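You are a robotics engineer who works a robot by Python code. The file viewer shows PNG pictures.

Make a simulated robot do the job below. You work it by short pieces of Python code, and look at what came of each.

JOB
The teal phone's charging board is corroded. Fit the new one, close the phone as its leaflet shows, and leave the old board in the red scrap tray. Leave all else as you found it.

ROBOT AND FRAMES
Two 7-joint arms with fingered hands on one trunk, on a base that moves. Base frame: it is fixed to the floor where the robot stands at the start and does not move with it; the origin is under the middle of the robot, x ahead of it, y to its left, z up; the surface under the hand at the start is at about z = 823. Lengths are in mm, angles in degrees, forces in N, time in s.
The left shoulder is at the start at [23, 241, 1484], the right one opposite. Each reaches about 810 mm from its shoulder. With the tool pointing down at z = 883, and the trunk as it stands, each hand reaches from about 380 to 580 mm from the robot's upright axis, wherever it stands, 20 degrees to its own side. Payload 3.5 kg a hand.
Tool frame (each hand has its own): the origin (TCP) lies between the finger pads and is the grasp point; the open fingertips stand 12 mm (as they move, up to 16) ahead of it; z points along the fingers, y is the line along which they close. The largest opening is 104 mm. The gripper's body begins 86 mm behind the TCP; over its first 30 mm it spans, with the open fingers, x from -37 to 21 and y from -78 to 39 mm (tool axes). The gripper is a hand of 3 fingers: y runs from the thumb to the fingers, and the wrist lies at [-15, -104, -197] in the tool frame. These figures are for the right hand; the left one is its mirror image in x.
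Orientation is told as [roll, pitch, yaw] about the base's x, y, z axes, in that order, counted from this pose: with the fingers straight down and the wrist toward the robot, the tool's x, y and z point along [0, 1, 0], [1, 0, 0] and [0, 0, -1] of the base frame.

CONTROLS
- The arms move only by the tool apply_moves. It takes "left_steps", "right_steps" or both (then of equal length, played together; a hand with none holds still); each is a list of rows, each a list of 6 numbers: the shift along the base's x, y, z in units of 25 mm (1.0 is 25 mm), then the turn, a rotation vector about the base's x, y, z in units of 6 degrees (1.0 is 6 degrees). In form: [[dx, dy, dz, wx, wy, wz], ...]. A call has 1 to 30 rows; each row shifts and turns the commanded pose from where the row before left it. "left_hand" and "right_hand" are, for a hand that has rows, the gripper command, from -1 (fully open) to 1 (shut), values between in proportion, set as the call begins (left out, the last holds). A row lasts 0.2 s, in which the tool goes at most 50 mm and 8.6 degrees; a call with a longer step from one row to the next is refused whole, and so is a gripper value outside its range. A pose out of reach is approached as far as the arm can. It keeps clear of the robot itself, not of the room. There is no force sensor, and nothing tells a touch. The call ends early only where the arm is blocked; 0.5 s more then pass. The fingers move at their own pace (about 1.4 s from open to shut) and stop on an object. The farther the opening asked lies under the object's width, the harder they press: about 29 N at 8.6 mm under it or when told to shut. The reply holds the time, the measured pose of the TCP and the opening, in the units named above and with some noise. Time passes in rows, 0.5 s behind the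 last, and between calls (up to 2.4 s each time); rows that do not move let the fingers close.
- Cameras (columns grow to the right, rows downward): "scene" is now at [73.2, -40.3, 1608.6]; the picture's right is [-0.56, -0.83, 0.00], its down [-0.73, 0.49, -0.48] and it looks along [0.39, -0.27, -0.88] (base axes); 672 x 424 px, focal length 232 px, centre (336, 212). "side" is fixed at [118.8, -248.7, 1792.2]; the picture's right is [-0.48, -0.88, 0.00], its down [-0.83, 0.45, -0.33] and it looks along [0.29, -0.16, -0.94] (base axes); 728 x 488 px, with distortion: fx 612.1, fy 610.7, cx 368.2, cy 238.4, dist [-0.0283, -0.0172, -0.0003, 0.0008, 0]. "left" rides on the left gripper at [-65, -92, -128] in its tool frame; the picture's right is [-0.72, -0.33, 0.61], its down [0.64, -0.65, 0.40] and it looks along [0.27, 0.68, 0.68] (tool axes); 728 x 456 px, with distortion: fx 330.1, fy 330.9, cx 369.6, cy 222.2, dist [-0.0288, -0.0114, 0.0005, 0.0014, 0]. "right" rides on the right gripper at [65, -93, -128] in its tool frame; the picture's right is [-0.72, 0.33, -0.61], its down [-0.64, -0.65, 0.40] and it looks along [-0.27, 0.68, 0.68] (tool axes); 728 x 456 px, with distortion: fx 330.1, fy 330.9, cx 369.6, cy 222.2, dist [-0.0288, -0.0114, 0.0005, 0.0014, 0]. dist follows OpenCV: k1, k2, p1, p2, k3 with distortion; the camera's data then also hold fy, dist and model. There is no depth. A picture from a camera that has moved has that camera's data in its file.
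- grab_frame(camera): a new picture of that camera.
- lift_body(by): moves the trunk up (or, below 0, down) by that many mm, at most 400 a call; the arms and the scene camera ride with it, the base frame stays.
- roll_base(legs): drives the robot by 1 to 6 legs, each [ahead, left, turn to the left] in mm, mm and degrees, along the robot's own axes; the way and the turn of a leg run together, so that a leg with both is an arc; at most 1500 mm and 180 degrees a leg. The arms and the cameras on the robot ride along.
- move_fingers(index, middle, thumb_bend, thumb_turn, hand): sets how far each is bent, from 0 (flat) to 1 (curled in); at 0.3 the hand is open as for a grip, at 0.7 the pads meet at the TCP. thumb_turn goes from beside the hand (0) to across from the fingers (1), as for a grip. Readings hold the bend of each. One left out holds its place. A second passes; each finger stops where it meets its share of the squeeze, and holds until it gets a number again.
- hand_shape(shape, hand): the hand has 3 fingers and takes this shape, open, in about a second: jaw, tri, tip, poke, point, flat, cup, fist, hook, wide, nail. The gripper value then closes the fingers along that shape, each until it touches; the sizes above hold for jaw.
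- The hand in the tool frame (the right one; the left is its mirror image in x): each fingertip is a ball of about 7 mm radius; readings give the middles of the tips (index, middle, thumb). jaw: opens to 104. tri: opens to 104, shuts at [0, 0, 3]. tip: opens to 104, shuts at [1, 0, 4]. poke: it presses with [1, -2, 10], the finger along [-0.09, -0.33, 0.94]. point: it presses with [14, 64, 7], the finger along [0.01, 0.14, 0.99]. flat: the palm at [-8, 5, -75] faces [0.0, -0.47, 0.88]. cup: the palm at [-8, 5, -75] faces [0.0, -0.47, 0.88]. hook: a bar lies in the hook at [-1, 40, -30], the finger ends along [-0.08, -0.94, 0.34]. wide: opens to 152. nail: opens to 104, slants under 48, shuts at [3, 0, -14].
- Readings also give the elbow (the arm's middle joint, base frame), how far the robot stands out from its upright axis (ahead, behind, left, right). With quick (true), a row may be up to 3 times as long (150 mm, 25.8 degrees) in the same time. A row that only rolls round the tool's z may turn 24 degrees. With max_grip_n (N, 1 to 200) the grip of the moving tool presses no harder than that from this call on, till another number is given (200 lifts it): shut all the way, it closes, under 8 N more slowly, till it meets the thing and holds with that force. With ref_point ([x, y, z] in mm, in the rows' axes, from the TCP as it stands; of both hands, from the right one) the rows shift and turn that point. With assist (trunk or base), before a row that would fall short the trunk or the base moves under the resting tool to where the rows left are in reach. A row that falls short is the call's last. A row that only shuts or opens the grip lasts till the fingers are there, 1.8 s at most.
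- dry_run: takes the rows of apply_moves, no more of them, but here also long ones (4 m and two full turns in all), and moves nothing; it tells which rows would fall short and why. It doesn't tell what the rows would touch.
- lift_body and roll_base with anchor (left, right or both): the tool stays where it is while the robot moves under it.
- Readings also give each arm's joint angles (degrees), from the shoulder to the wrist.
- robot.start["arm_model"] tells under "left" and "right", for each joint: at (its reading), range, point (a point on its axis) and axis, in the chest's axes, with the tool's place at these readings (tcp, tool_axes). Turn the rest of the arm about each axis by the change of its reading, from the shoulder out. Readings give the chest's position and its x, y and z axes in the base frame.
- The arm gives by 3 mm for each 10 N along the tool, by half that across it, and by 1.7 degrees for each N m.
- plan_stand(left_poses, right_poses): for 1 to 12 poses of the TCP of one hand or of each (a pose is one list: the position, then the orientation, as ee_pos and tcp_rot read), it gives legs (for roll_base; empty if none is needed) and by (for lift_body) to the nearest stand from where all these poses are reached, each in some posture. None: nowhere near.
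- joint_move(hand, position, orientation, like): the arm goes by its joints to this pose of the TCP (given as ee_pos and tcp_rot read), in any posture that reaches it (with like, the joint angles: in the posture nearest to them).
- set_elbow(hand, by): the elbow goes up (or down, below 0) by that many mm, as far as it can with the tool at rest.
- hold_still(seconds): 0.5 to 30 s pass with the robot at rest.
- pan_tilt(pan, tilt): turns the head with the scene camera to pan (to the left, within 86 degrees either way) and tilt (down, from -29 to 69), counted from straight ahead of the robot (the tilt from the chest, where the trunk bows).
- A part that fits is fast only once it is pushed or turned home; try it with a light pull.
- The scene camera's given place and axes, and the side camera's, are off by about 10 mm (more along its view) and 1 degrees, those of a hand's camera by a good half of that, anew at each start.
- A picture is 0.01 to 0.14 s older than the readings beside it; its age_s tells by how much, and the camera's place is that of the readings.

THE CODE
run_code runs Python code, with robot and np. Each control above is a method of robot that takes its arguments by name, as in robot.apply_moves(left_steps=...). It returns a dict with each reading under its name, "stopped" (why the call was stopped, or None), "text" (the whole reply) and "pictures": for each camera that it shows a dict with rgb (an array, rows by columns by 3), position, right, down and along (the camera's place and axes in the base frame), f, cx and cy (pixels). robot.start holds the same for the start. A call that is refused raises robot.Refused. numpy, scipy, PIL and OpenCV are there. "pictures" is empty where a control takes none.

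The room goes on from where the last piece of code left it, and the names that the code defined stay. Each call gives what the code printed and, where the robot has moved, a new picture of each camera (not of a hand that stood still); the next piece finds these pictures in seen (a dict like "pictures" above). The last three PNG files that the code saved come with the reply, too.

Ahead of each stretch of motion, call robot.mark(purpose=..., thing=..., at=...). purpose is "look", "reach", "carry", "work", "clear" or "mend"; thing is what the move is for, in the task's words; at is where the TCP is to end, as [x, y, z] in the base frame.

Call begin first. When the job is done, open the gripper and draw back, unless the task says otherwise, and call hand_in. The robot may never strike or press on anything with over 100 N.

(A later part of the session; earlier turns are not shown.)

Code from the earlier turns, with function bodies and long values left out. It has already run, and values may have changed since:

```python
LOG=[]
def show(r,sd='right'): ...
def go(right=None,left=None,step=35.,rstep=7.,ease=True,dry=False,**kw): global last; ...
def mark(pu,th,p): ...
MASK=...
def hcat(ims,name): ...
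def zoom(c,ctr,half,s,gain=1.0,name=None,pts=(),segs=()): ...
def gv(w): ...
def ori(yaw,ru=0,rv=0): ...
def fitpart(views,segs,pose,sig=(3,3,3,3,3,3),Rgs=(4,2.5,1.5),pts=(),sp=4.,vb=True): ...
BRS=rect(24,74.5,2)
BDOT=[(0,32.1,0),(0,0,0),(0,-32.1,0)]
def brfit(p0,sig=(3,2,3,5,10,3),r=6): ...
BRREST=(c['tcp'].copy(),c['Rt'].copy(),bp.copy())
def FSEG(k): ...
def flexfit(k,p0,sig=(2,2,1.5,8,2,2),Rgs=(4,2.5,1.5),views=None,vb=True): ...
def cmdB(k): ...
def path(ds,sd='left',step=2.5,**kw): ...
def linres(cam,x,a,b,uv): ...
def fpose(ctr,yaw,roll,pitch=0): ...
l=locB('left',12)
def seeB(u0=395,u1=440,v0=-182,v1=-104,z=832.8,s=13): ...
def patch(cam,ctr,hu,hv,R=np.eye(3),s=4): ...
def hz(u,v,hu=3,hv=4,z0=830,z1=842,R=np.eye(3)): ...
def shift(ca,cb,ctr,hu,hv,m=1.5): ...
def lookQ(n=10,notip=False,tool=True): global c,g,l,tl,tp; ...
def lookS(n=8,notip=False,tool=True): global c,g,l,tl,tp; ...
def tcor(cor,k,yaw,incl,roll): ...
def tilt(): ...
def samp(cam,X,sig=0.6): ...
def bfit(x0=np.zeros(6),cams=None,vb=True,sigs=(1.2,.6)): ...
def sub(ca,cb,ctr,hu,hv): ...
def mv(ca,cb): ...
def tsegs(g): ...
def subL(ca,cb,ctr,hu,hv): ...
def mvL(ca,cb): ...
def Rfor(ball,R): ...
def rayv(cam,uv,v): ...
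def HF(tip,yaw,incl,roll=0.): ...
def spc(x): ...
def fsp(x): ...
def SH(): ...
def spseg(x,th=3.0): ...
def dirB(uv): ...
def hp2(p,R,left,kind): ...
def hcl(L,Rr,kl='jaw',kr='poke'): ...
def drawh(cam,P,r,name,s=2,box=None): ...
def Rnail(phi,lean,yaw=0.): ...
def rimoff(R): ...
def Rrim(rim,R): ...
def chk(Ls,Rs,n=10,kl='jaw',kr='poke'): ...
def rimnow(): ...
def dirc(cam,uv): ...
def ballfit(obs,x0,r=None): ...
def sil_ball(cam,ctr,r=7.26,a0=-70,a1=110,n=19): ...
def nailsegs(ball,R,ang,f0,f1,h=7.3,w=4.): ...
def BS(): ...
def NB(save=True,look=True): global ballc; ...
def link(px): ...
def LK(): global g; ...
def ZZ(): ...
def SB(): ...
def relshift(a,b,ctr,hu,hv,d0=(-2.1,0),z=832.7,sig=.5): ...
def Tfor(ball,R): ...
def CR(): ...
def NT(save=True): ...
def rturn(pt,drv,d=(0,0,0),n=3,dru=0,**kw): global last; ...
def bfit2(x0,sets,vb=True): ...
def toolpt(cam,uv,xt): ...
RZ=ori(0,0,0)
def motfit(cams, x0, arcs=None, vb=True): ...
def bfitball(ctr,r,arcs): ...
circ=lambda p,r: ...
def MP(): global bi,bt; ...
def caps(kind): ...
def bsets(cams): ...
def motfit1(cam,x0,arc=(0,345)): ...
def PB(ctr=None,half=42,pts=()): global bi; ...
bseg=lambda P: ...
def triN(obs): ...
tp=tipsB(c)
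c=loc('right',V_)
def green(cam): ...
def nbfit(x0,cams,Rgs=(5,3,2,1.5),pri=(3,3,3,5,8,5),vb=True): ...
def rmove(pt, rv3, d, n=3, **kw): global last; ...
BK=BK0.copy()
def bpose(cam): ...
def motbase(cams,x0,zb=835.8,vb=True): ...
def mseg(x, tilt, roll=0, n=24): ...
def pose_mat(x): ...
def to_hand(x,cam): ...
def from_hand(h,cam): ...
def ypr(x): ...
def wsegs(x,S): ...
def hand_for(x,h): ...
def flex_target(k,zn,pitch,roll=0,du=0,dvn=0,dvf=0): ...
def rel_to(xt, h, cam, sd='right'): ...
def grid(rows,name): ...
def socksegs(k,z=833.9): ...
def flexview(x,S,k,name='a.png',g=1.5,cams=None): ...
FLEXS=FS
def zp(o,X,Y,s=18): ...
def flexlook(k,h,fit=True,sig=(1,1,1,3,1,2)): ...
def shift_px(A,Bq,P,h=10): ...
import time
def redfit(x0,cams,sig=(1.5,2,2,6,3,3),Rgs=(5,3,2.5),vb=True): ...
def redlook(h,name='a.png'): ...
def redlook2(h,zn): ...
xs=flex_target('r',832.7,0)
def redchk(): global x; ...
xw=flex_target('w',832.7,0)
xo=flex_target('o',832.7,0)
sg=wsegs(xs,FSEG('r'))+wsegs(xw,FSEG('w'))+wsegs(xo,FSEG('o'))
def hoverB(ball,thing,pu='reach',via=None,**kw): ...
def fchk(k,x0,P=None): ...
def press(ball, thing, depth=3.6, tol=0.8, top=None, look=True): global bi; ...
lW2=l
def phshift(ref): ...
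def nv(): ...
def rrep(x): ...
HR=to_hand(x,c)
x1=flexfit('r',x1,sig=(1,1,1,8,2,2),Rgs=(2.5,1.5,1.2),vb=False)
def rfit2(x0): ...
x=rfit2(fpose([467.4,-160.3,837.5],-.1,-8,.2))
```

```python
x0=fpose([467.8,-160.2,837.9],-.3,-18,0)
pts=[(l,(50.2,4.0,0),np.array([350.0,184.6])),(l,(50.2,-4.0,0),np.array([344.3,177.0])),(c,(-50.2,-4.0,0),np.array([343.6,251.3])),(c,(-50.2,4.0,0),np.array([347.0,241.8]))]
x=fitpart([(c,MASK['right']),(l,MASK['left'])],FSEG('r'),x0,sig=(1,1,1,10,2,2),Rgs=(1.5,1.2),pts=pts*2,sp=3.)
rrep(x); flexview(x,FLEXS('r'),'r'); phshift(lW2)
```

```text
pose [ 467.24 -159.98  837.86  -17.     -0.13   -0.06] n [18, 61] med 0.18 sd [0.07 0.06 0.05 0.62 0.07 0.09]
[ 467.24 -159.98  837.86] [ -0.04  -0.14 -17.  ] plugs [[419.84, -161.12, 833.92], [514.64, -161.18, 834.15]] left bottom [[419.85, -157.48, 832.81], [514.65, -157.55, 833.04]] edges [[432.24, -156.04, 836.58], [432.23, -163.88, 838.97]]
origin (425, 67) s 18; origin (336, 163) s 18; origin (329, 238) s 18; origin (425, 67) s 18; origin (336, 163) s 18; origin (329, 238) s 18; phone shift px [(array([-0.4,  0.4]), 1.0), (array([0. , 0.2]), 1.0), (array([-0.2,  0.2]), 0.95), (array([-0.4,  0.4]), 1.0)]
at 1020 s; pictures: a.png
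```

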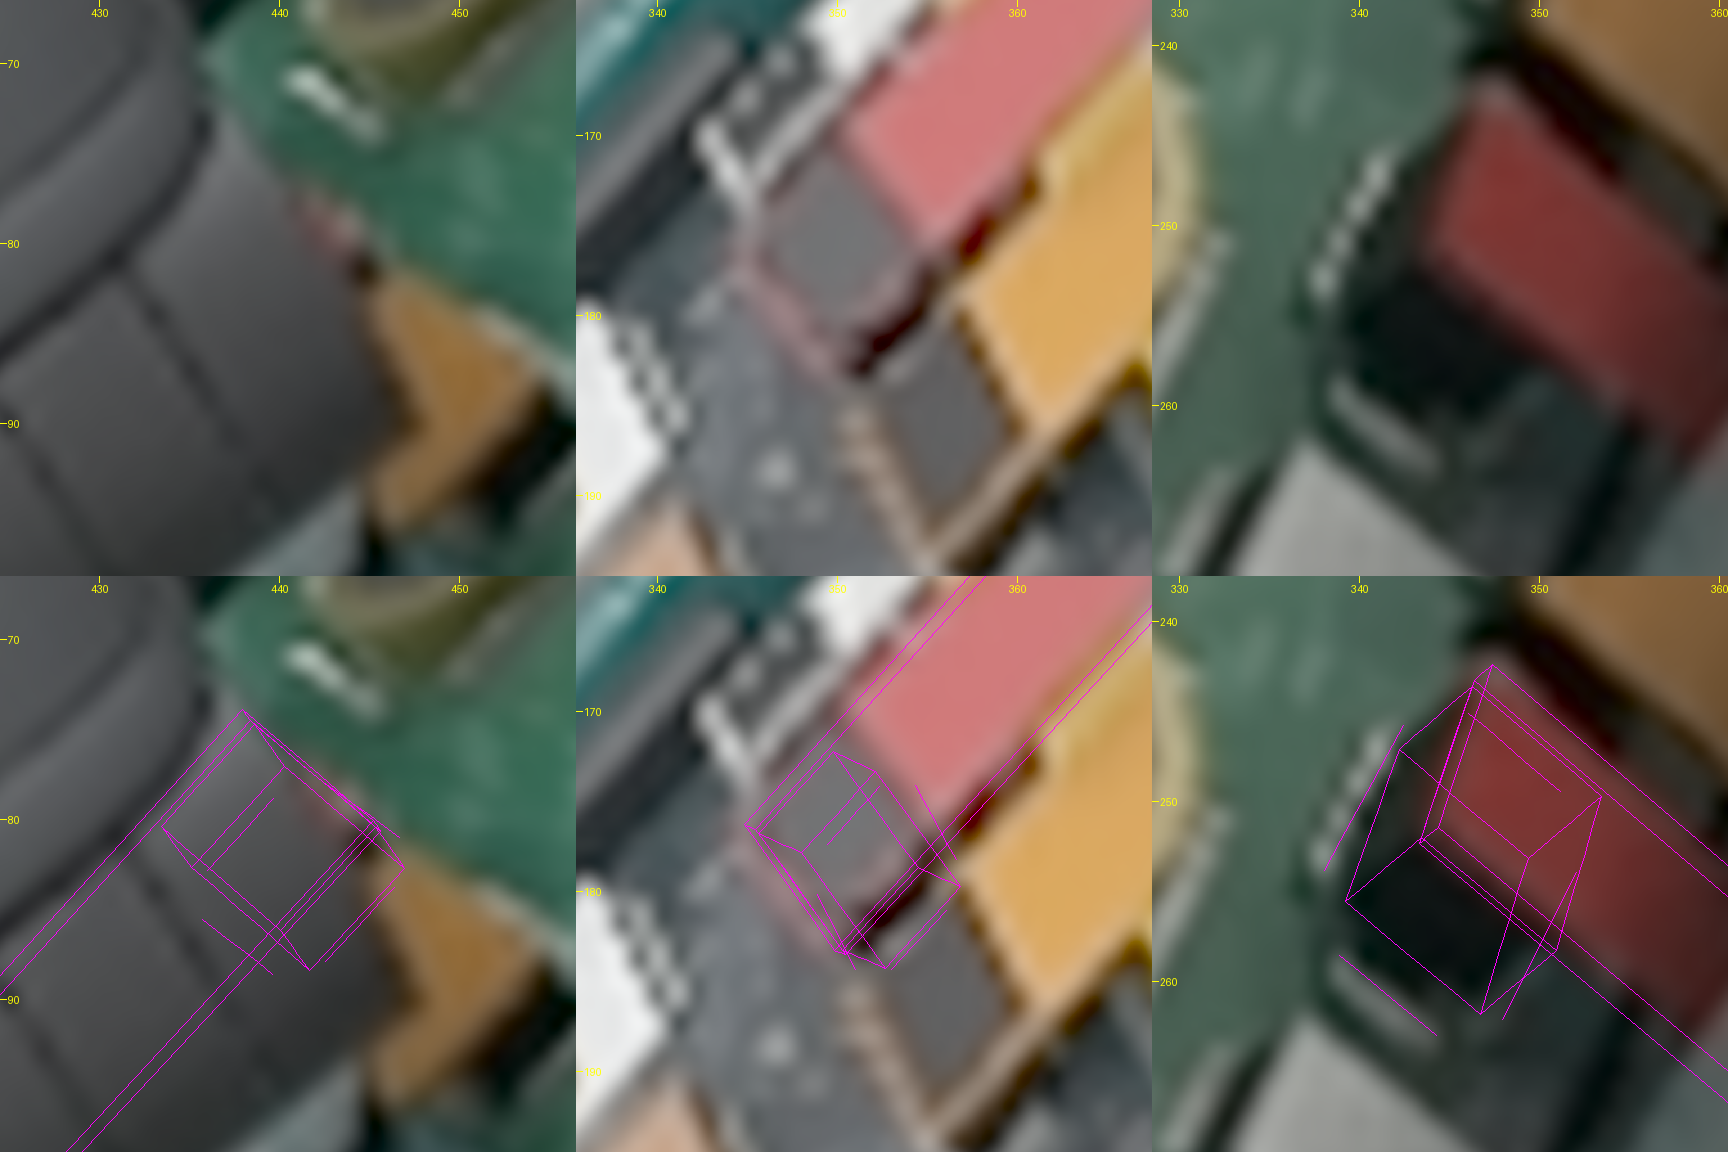

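```python
mark('clear','red flex cable',c['tcp']+[0,1.6,0])
path([(0,.8,0),(0,.8,0),(0,0,.01)],sd='right',step=.8,right_hand=gv(9))
x=rfit2(fpose([467.3,-160.8,836.9],-.1,-2,0))
```

```text
right t 1021.5 bench [ 435.44 -158.21  830.  ] [ 0.   -0.9  91.12] w 9.4 tips [[2.8, 11.5, -13.4], [-8.6, -4.2, -46.8], [2.1, -12.3, -14.9]] bend [0.74, 0.93, 0.5, 1.0] stop None []
R [ 434.42 -158.24  830.59] idx [ 431.44 -147.    844.18] th [ 432.54 -170.81  845.3 ] | L [520.73 -40.65 867.93] -cmd [ 0.73 -0.65 -0.07] model [433.2  -41.8  857.98]
[0.11 1.45 0.8 ]
[ 466.23 -160.83  836.76] [-0.35  0.19 -0.65] plugs [[418.82, -160.58, 832.92], [513.62, -161.16, 832.61]] left bottom [[418.85, -156.78, 832.88], [513.64, -157.36, 832.57]] edges [[431.26, -156.51, 836.83], [431.21, -164.71, 836.93]]
origin (427, 67) s 18; origin (339, 163) s 18; origin (327, 239) s 18; origin (427, 67) s 18; origin (339, 163) s 18; origin (327, 239) s 18;
at 1022 s; pictures: scene, right, side, a.png
```

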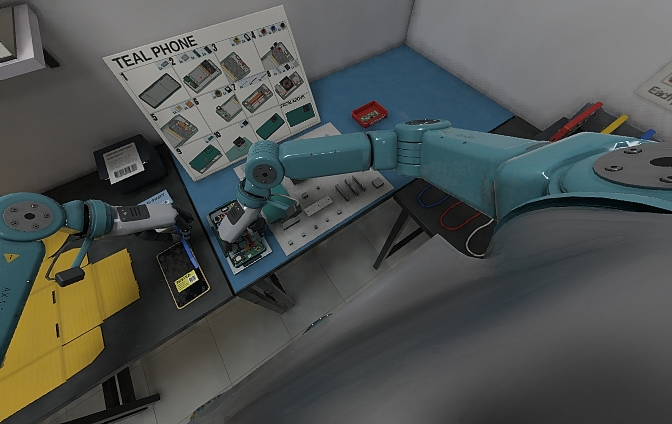

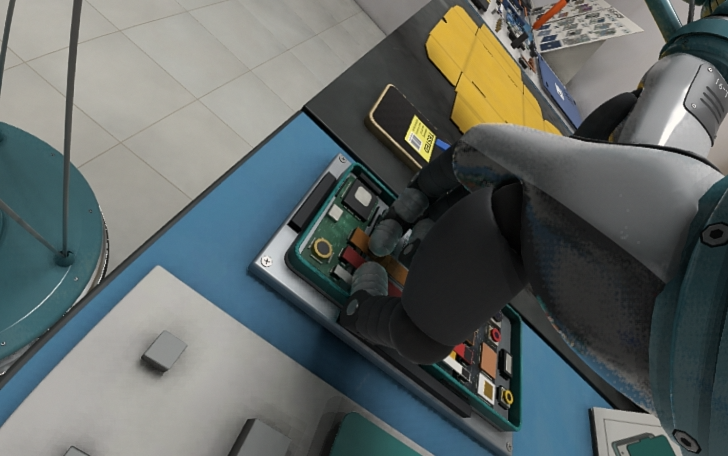

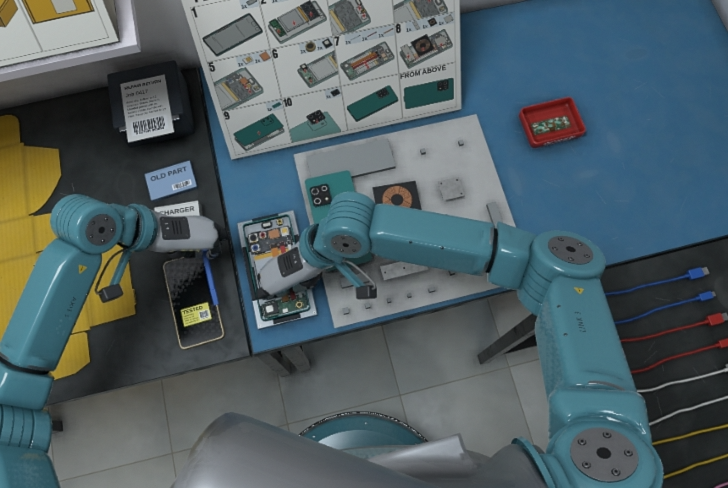

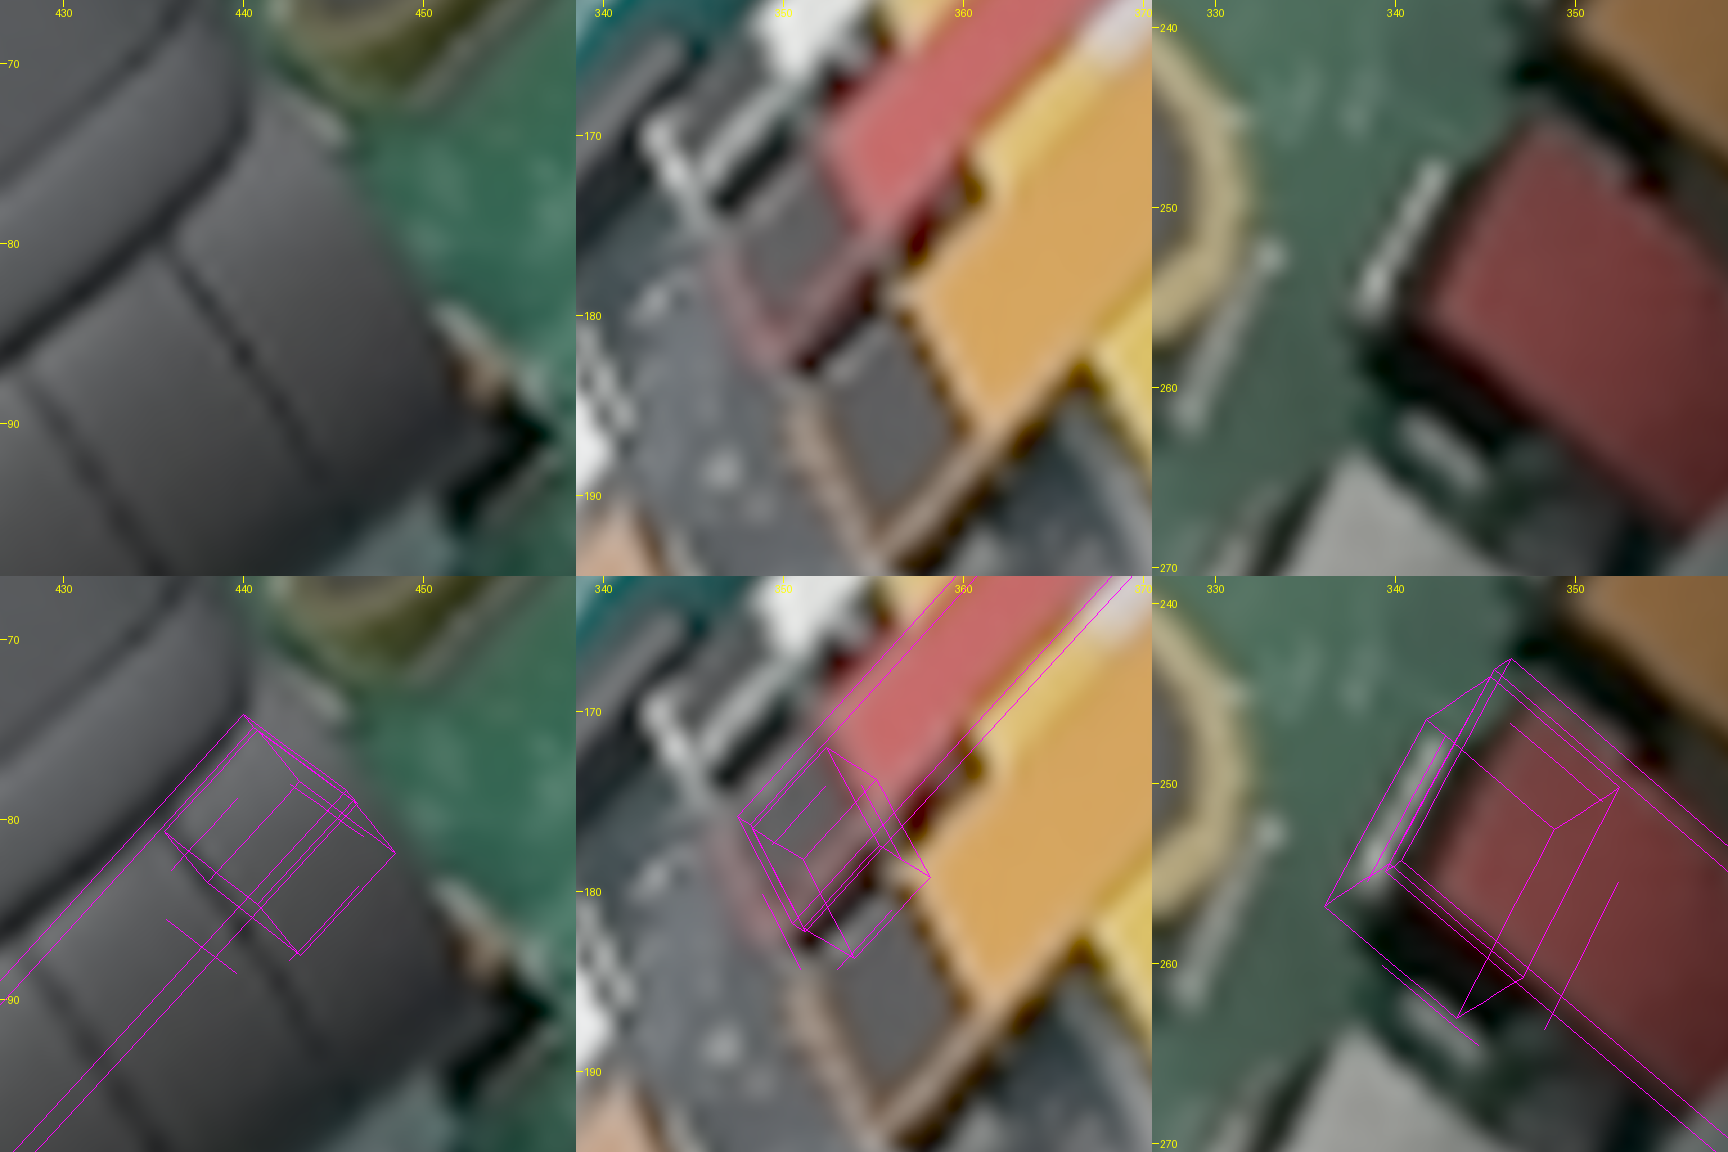

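```python
p0,R0_=cmdB('right'); T=Rfor(np.array((428,-160.8,860.)),RZ)
mark('reach','red flex cable',T[0])
go(right=[(p0+[0,0,6],R0_),(p0+[0,0,18],R0_),T],max_grip_n=200)
r=robot.hand_shape(shape='poke',hand='right'); last=r; LOG.append(r); show(r,'right')
hoverB((425,-160.8,849.),'red flex cable',step=5,off=np.array([.8,1.3,1.]))
PB(ctr=np.array([422,-160,838.]),half=30); fchk('r',xs); fchk('w',xw); fchk('o',xo)
P=np.array([510,-162,836.])
hcat([zoom(l,P,(30,24),15,gain=1.7,segs=sg),zoom(c,P,(20,16),22.5,gain=1.7,segs=sg)],'b.png')
```

```text
right t 1025.0 bench [ 428.26 -158.87  862.5 ] [ 0.1   0.1  -0.38] w 9.5 tips [[2.8, 11.5, -13.4], [-8.6, -4.2, -46.8], [2.1, -12.3, -14.9]] bend [0.74, 0.93, 0.5, 1.0] stop None []
right t 1026.6 bench [ 428.27 -159.28  862.5 ] [ 0.    0.1  -0.28] w 0.0 tips [[1.9, 5.1, 4.9], [-8.4, -4.4, -41.5], [12.1, 1.4, -39.1]] bend [0.68, 0.9, 1.0, 0.92] stop None []
right t 1027.7 bench [ 424.13 -161.62  850.6 ] [ 0.    0.1  -0.28] w 0.0 tips [[1.8, 0.7, 2.9], [-8.9, -4.0, -46.5], [5.9, -3.3, -41.3]] bend [0.71, 0.93, 1.0, 1.0] stop None []
R [ 423.7  -162.71  851.32] idx [ 424.41 -160.91  848.41] th [ 420.46 -156.72  892.61] | L [520.82 -40.54 868.04] -cmd [ 0.82 -0.54  0.04] model [433.29 -41.74 858.08]
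ball(model) [ 424.62 -161.26  847.69] read [ 424.4 -160.9  848.4] R-cmd [ 0.41  0.85 -0.3 ]
origin (407, 52) s 13.333333333333334; origin (315, 249) s 13.333333333333334; r [-0.13 -0.15 -1.38] [[420.47, -160.97, 832.51], [515.27, -161.19, 832.76]] ((420.0, -160.55), (514.8, -160.85))
w [ 0.55 -0.28  1.88] [[419.87, -172.29, 833.4], [514.67, -171.39, 833.86]] ((420.15, -172.25), (514.8, -172.45))
o [ 0.01  0.25 -2.01] [[420.11, -147.92, 832.82], [514.91, -147.9, 832.4]] ((419.75, -147.15), (514.7, -147.35))
origin (325, 149) s 15; origin (368, 173) s 22.5;
at 1028 s; pictures: scene, right, side, a.png, b.png
```

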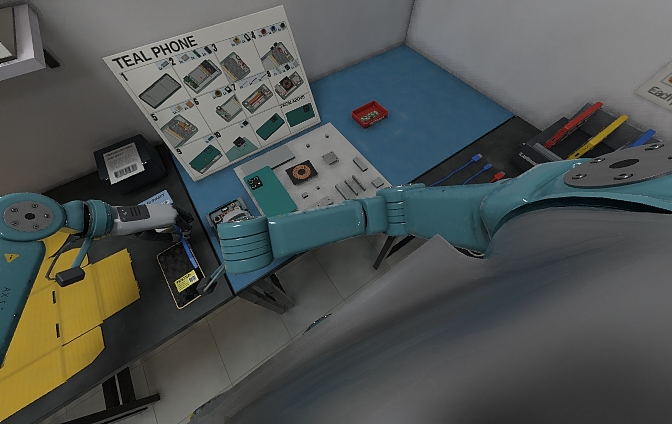

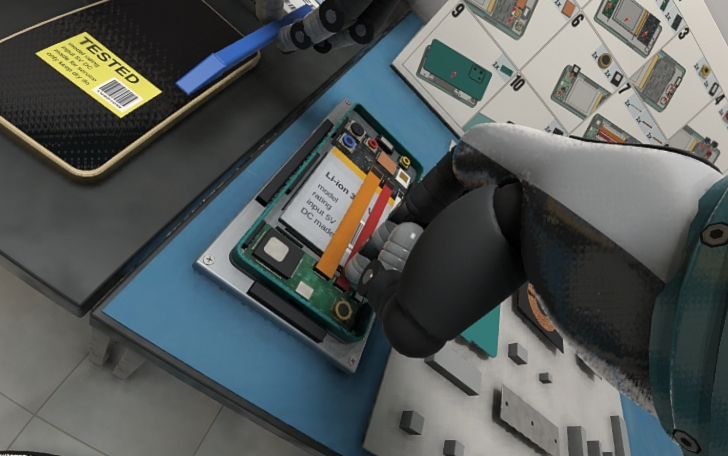

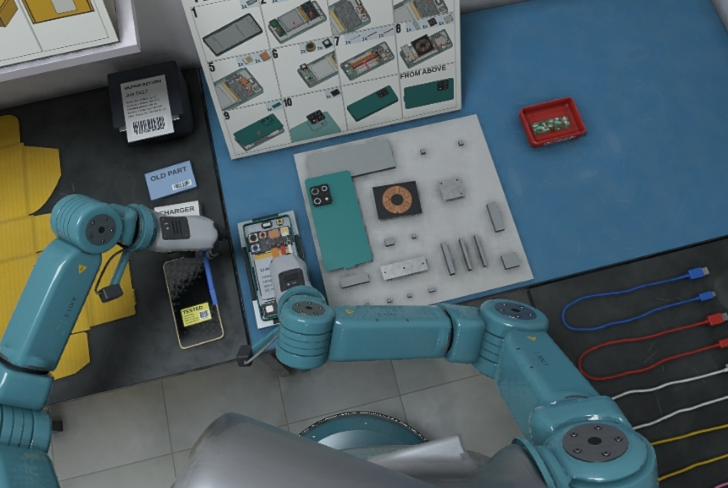

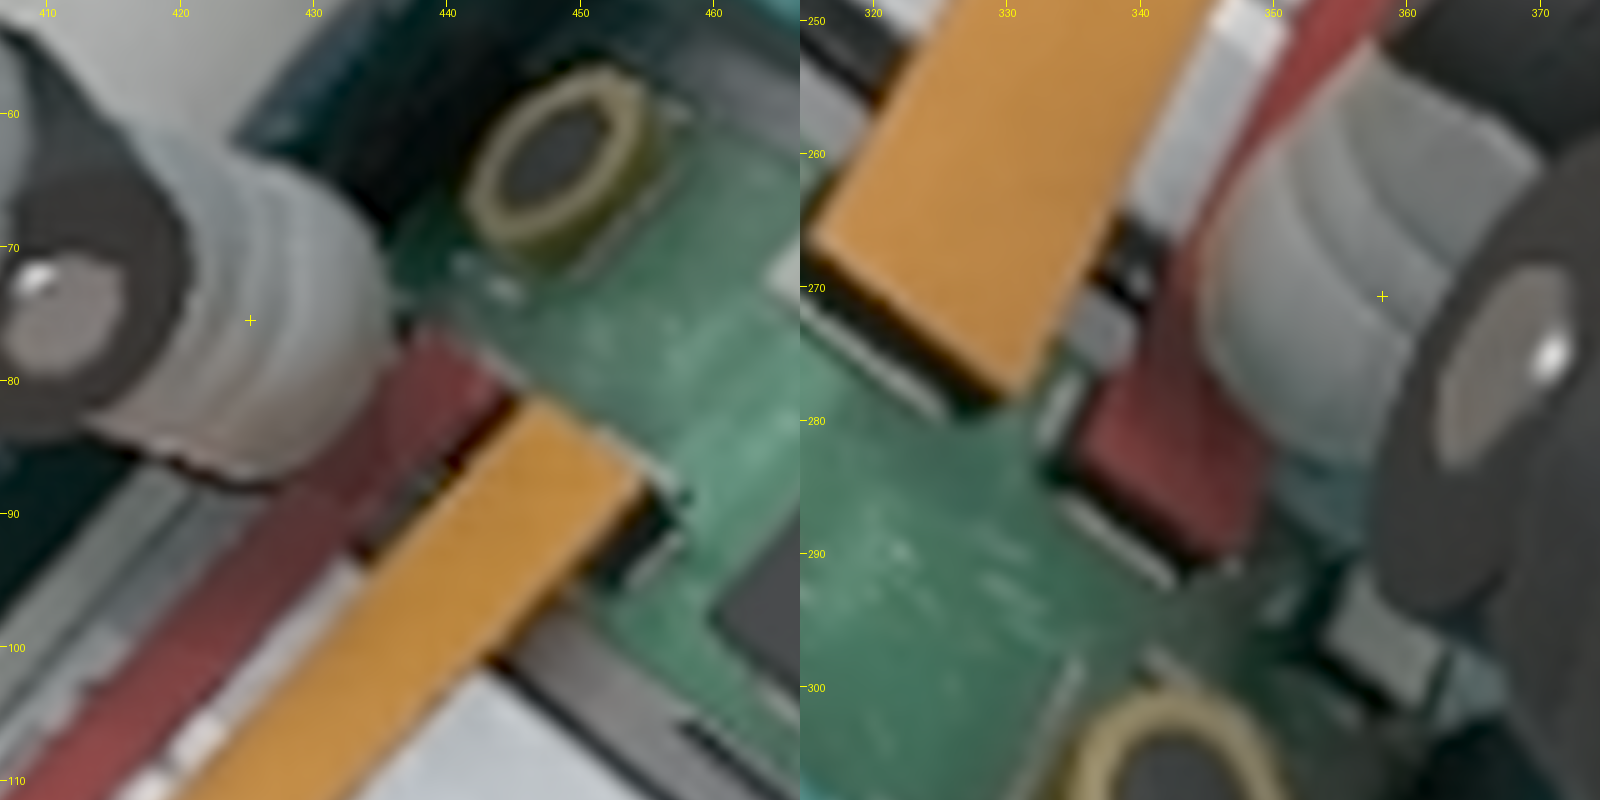

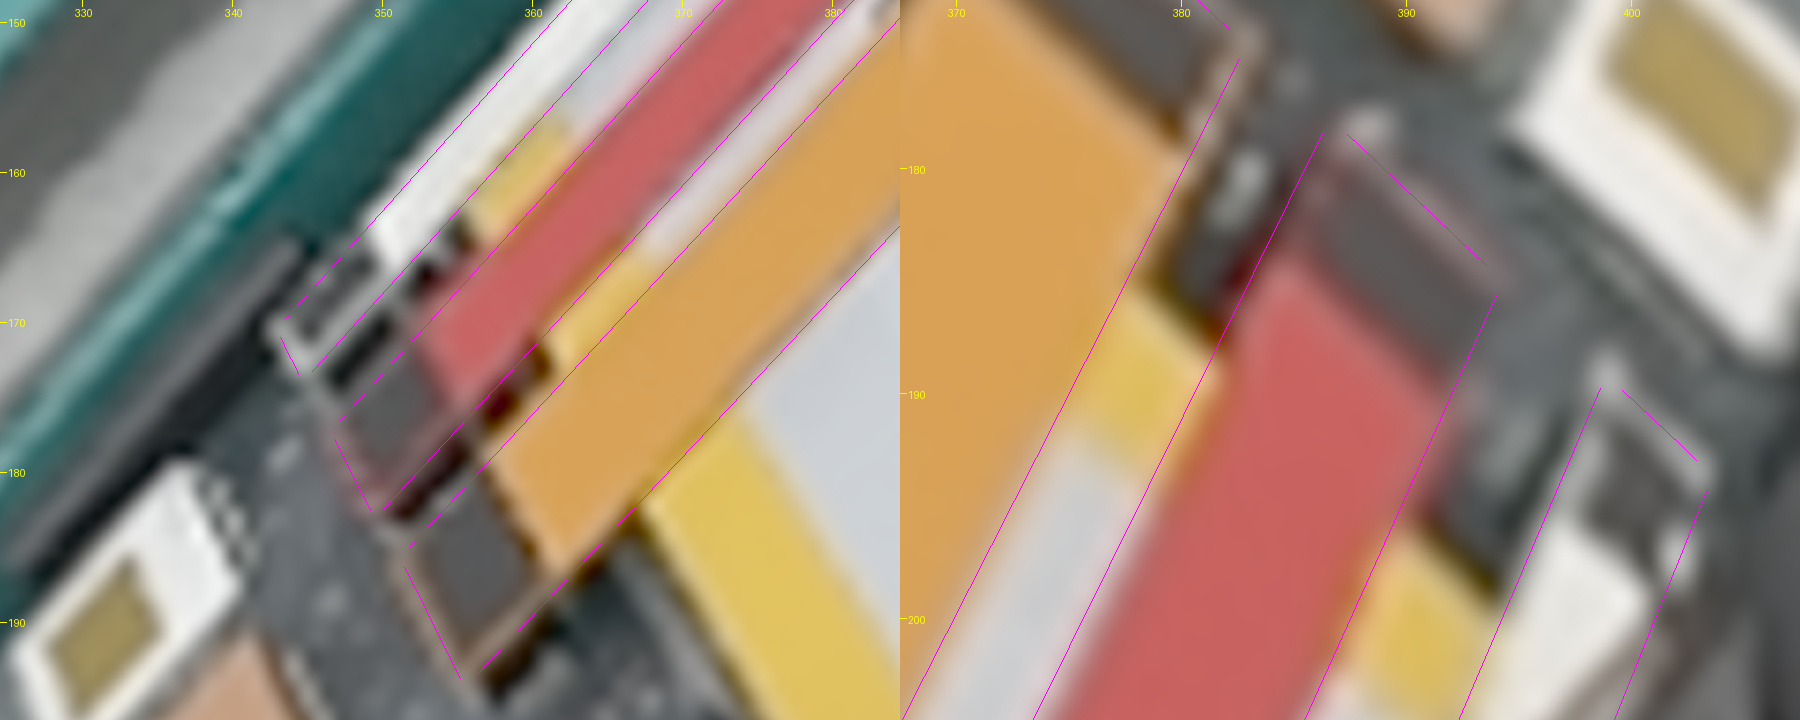

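```python
press((423,-161,843.9),'red flex cable')
hoverB((512.5,-161.1,848.5),'red flex cable',via=[(0,0,7),(8,0,10)],step=18,off=np.array([-.3,2.2,-.5]))
lookS(tool=False); print((c['tcp']+c['Rt']@BK).round(2))
press((512.5,-161.1,843.9),'red flex cable')
PB(ctr=np.array([513,-160,838.]),half=30); fchk('r',xs)
print(BRS,BDOT,BRREST,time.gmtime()[3:6])
```

```text
right t 1029.0 bench [ 423.15 -160.63  846.1 ] [ 0.2  -0.4  -0.38] w 0.0 tips [[2.3, -1.1, 3.0], [-8.9, -4.0, -46.5], [5.9, -3.3, -41.3]] bend [0.71, 0.93, 1.0, 1.0] stop None []
R [ 423.2  -161.73  847.64] idx [ 422.13 -159.41  844.64] th [ 419.71 -155.91  888.94] | L [520.55 -40.82 867.93] -cmd [ 0.55 -0.82 -0.07] model [433.01 -41.97 857.98]
pressed ball [ 424.14 -160.26  844.03] give [1.12 0.72 3.71]
right t 1031.0 bench [ 512.36 -162.38  853.3 ] [ 0.1  -0.2  -0.28] w 0.0 tips [[3.8, -1.7, 2.1], [-8.9, -4.0, -46.5], [5.9, -3.3, -41.3]] bend [0.71, 0.93, 1.0, 1.0] stop None []
R [ 512.42 -162.46  854.33] idx [ 510.74 -158.65  852.23] th [ 509.06 -156.57  895.63] | L [520.67 -40.64 867.85] -cmd [ 0.67 -0.64 -0.15] model [433.14 -41.83 857.89]
[ 513.34 -161.    850.71]
right t 1032.6 bench [ 512.75 -160.72  845.5 ] [ 0.3  -0.3  -0.28] w 0.0 tips [[2.8, -2.8, 1.5], [-8.9, -4.0, -46.5], [5.8, -4.1, -41.1]] bend [0.71, 0.93, 1.0, 1.0] stop None []
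R [ 512.59 -162.23  846.77] idx [ 509.82 -159.41  845.27] th [ 508.22 -156.62  887.87] | L [520.38 -40.9  867.69] -cmd [ 0.38 -0.9  -0.31] model [432.84 -42.08 857.73]
pressed ball [ 513.54 -160.76  843.17] give [1.02 0.32 2.85]
R [ 512.6  -162.23  846.77] idx [ 509.82 -159.41  845.26] th [ 508.22 -156.62  887.87] | L [520.38 -40.9  867.69] -cmd [ 0.38 -0.9  -0.31] model [432.84 -42.07 857.74]
ball(model) [ 513.54 -160.76  843.16] read [ 509.8 -159.4  845.3] R-cmd [1.55 2.63 4.55]
origin (321, 146) s 13.333333333333334; origin (321, 244) s 13.333333333333334; r [-0.32  0.26 -0.79] [[420.07, -160.34, 832.85], [514.86, -160.87, 832.43]] ((420.0, -160.55), (514.8, -160.85))
[((-12.0, -35.25, 0.0), (-12.0, 35.25, 0.0)), ((12.0, -35.25, 0.0), (12.0, 35.25, 0.0)), ((-10.0, -37.25, 0.0), (10.0, -37.25, 0.0)), ((-10.0, 37.25, 0.0), (10.0, 37.25, 0.0))] [(0, 32.1, 0), (0, 0, 0), (0, -32.1, 0)] (array([ 427.83, -348.5 ,  825.5 ]), array([[-0.01,  1.  ,  0.01],
       [ 1.  ,  0.01, -0.01],
       [-0.01,  0.01, -1.  ]]), array([ 426.1 , -346.38,  833.09,    0.68,   -1.09,    0.59])) (15, 7, 27)
at 1033 s; pictures: scene, right, side, a.png
```

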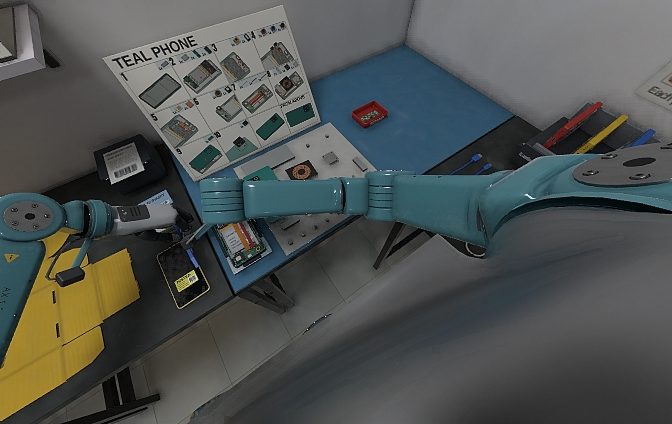

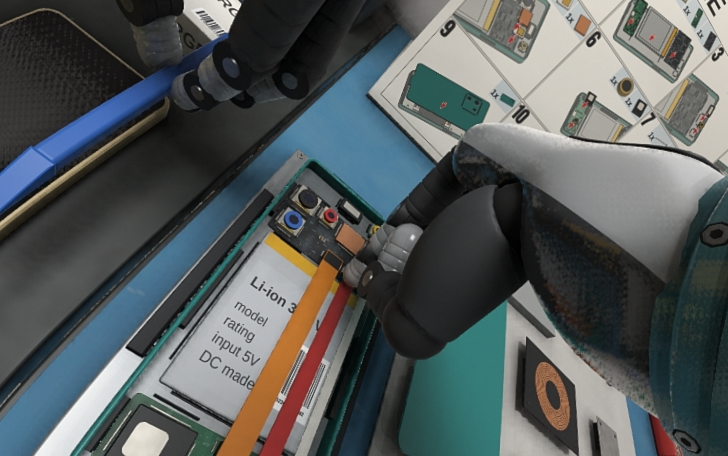

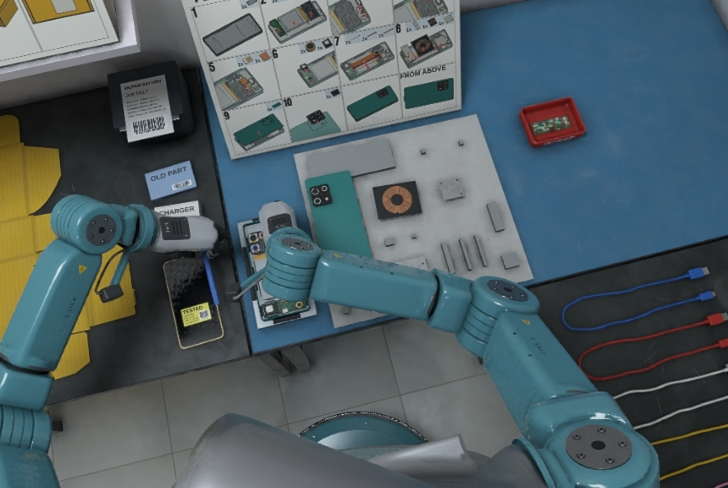

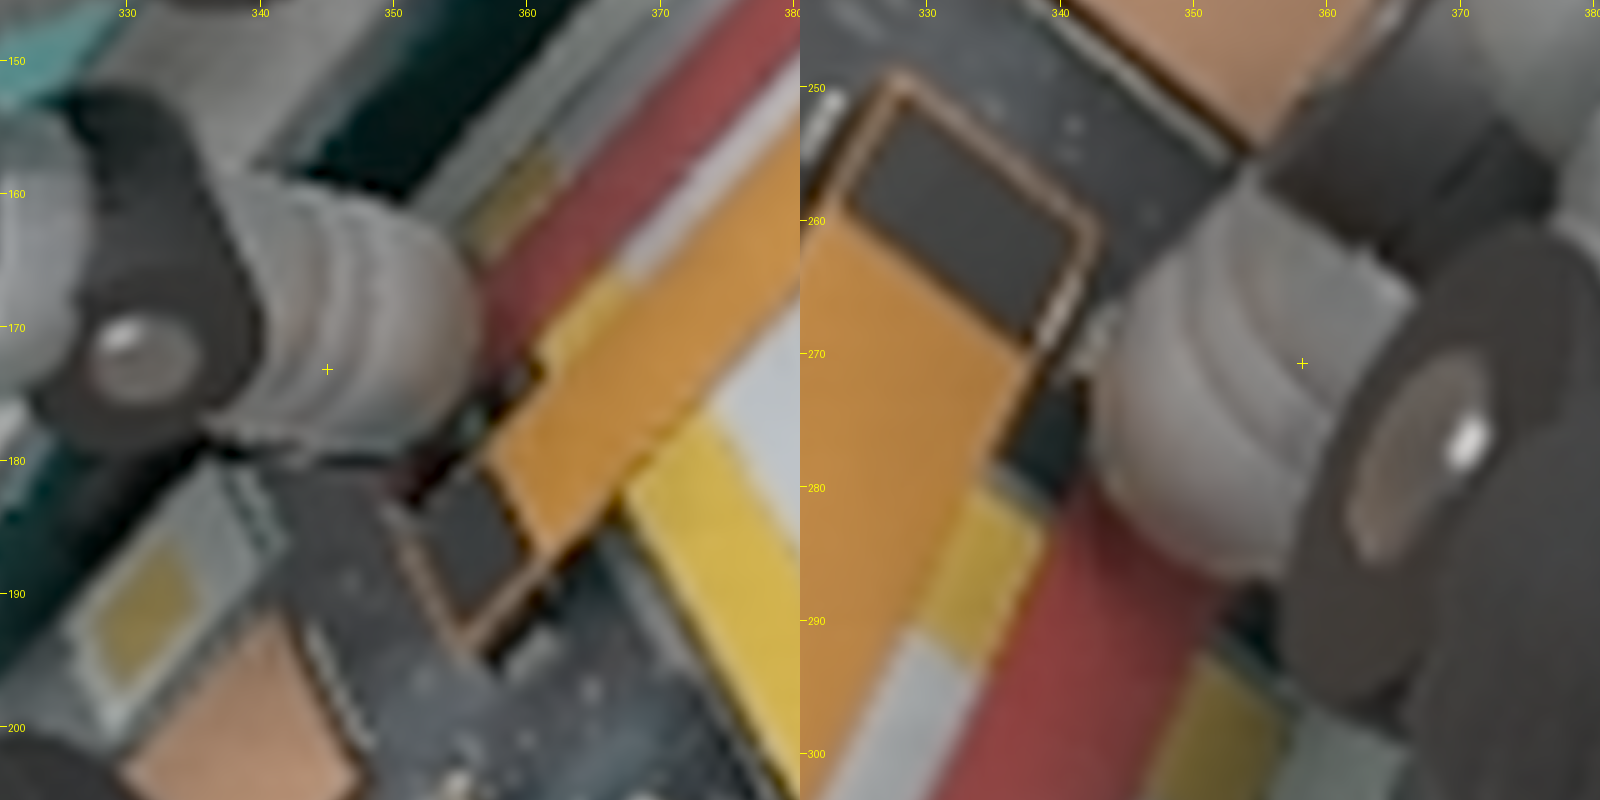

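```python
p0,R0_=cmdB('right'); RB0=ori(0.6)
mark('reach','bracket',(427.8,-347,826))
go(right=[(p0+[0,0,10],R0_),(p0+[-10,-20,24],R0_),(np.array([427.5,-348.5,862.]),RB0)])
r=robot.hand_shape(shape='nail',hand='right'); last=r; LOG.append(r)
go(right=[(np.array([427.5,-348.5,861.]),RB0),(np.array([427.5,-348.5,858.]),RB0)],step=1.,ease=False,right_hand=gv(33))
go(right=[(np.array([427.5,-348.5,835.]),RB0)],step=8)
lookS(tool=False)
XB=brfit(BRREST[2]); print(XB.round(2),to_hand(XB,c)[0].round(2))
def pview(x,S,ctr=None,h=(60,60),name='a.png',hl=None,gain=1.3):
    ctr=x[:3] if ctr is None else ctr; hl=hl or (h[0]*2//3,h[1]*2//3)
    hcat([zoom(l,ctr,hl,450/hl[1],gain=gain,segs=wsegs(x,S),pts=[tp[0],tp[2]]),zoom(c,ctr,h,450/h[1],gain=gain,segs=wsegs(x,S),pts=[tp[0],tp[2]])],name)
pview(XB,BRS,h=(75,75),hl=(36,36))
```

```text
right t 1034.8 bench [ 427.2 -344.1  863.4] [ 0.3  -0.2   0.22] w 0.0 tips [[2.2, 0.0, 3.0], [-8.9, -4.0, -46.5], [6.4, -3.3, -40.4]] bend [0.71, 0.93, 1.0, 1.0] stop None []
right t 1037.0 bench [ 426.47 -344.5   857.9 ] [ 0.3  -0.2   0.22] w 39.3 tips [[1.8, 24.9, -14.0], [-8.9, -4.0, -46.5], [1.6, -30.2, -15.3]] bend [0.68, 0.93, 0.41, 1.0] stop None []
right t 1038.4 bench [ 428.05 -344.18  835.5 ] [ 0.3  -0.1   0.22] w 32.9 tips [[1.6, 23.2, -13.9], [-8.9, -4.0, -46.5], [1.6, -24.6, -14.9]] bend [0.7, 0.93, 0.5, 1.0] stop None []
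R [ 428.99 -345.03  835.8 ] idx [ 452.13 -343.39  849.78] th [ 404.33 -343.54  850.61] | L [520.67 -40.73 867.75] -cmd [ 0.67 -0.73 -0.25] model [433.13 -41.94 857.81]
pose [ 426.11 -346.91  833.42   -3.43   -0.21   -2.17] n [16, 16] med 0.35 sd [0.12 0.18 0.23 0.4  1.1  0.32]
[ 426.11 -346.91  833.42   -3.43   -0.21   -2.17] [-1.88 -2.9   2.36]
origin (320, -8) s 12.5; origin (287, 204) s 6.0;
at 1038 s; pictures: scene, right, side, a.png
```

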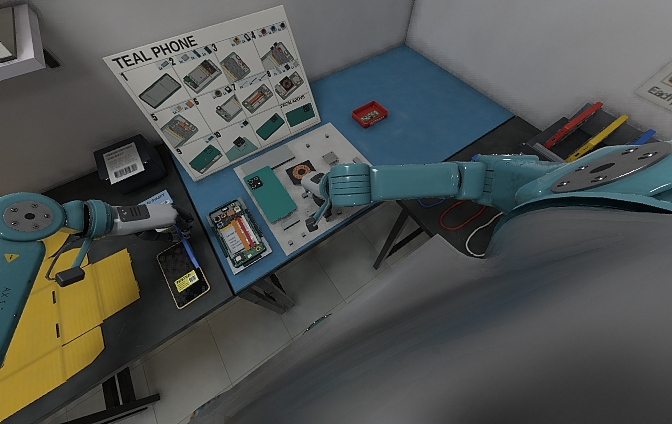

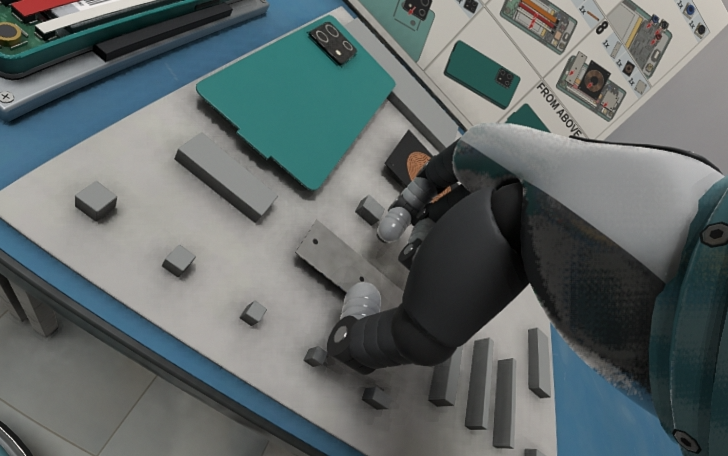

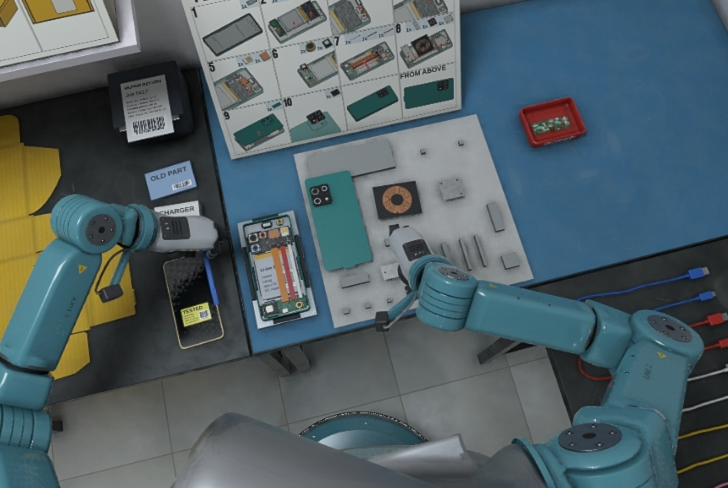

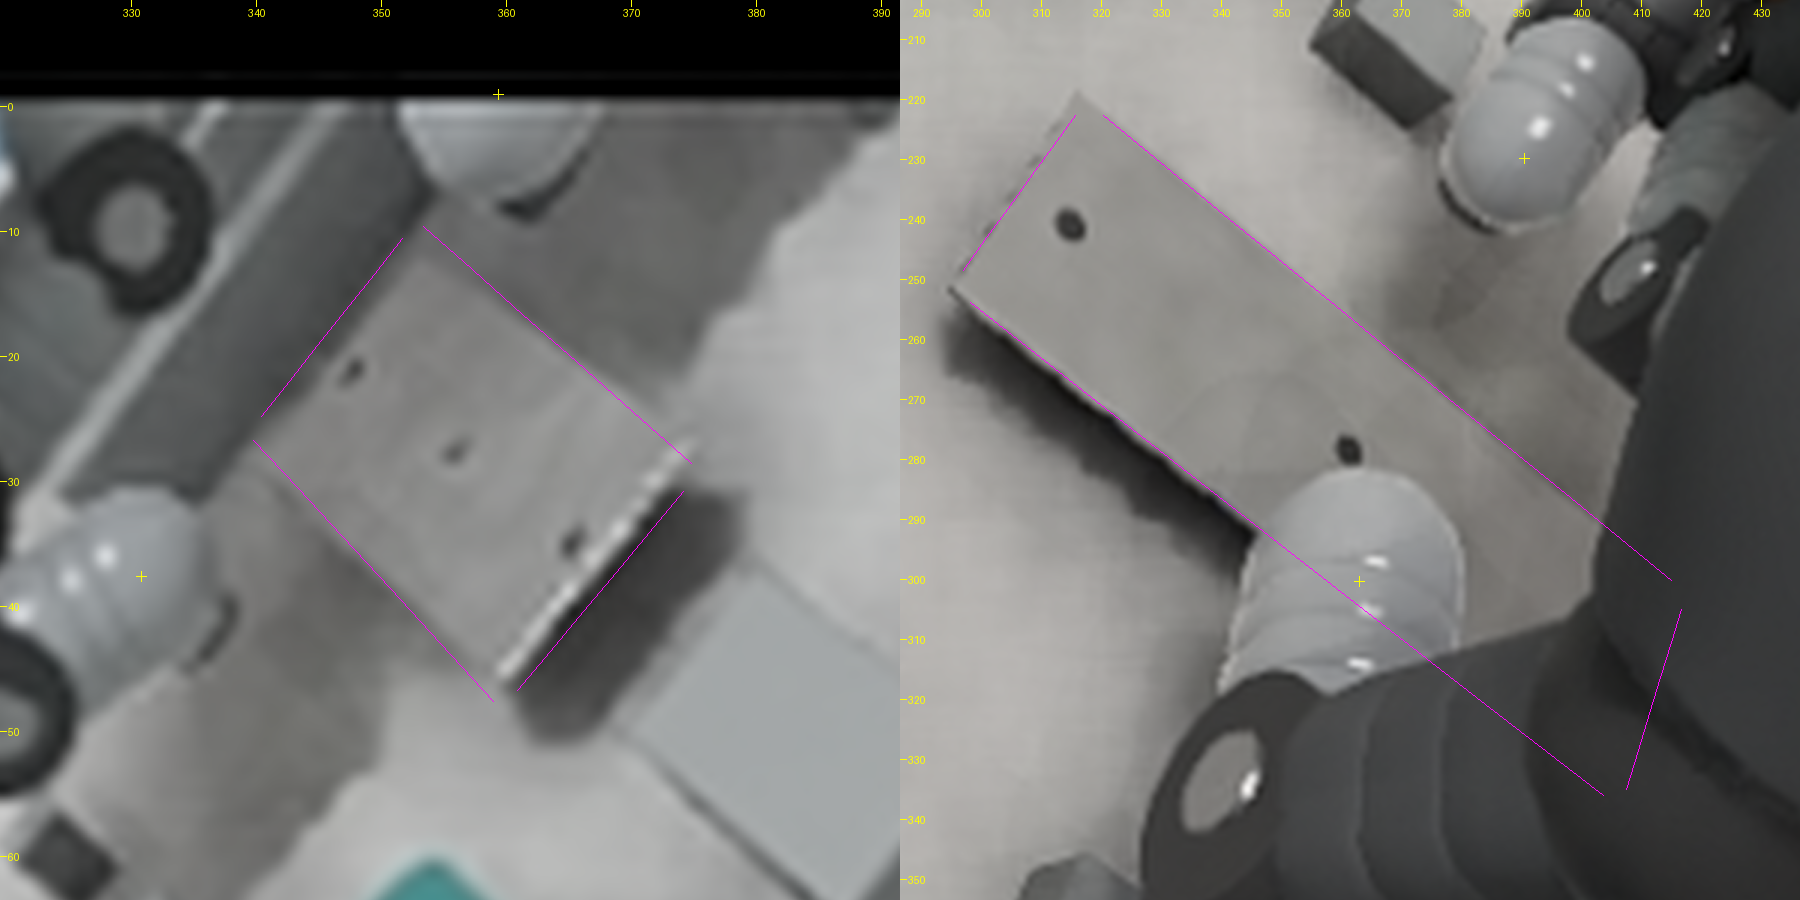

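```python
obs=[(c,BDOT[0],np.array([314.8,241.])),(c,BDOT[1],np.array([361.3,278.5])),(l,BDOT[0],np.array([365.2,35.])),(l,BDOT[1],np.array([356,27.7])),(l,BDOT[2],np.array([347.7,21.2]))]
XB=fitpart([(c,MASK['right'])],[BRS[0],BRS[1]],np.array([426.1,-346.4,833,0,0,.5]),sig=(3,3,.5,1,1,3),Rgs=(2.5,1.5),pts=obs)
print(XB.round(2),to_hand(XB,c)[0].round(2))
pview(XB,BRS,h=(75,75),hl=(36,36))
```

```text
pose [ 426.02 -346.54  833.28   -0.     -1.07    0.06] n [21] med 0.08 sd [0.17 0.21 0.22 0.45 0.36 0.37]
[ 426.02 -346.54  833.28   -0.     -1.07    0.06] [-1.51 -2.98  2.5 ]
origin (320, -8) s 12.5; origin (286, 204) s 6.0;
at 1038 s; pictures: a.png
```

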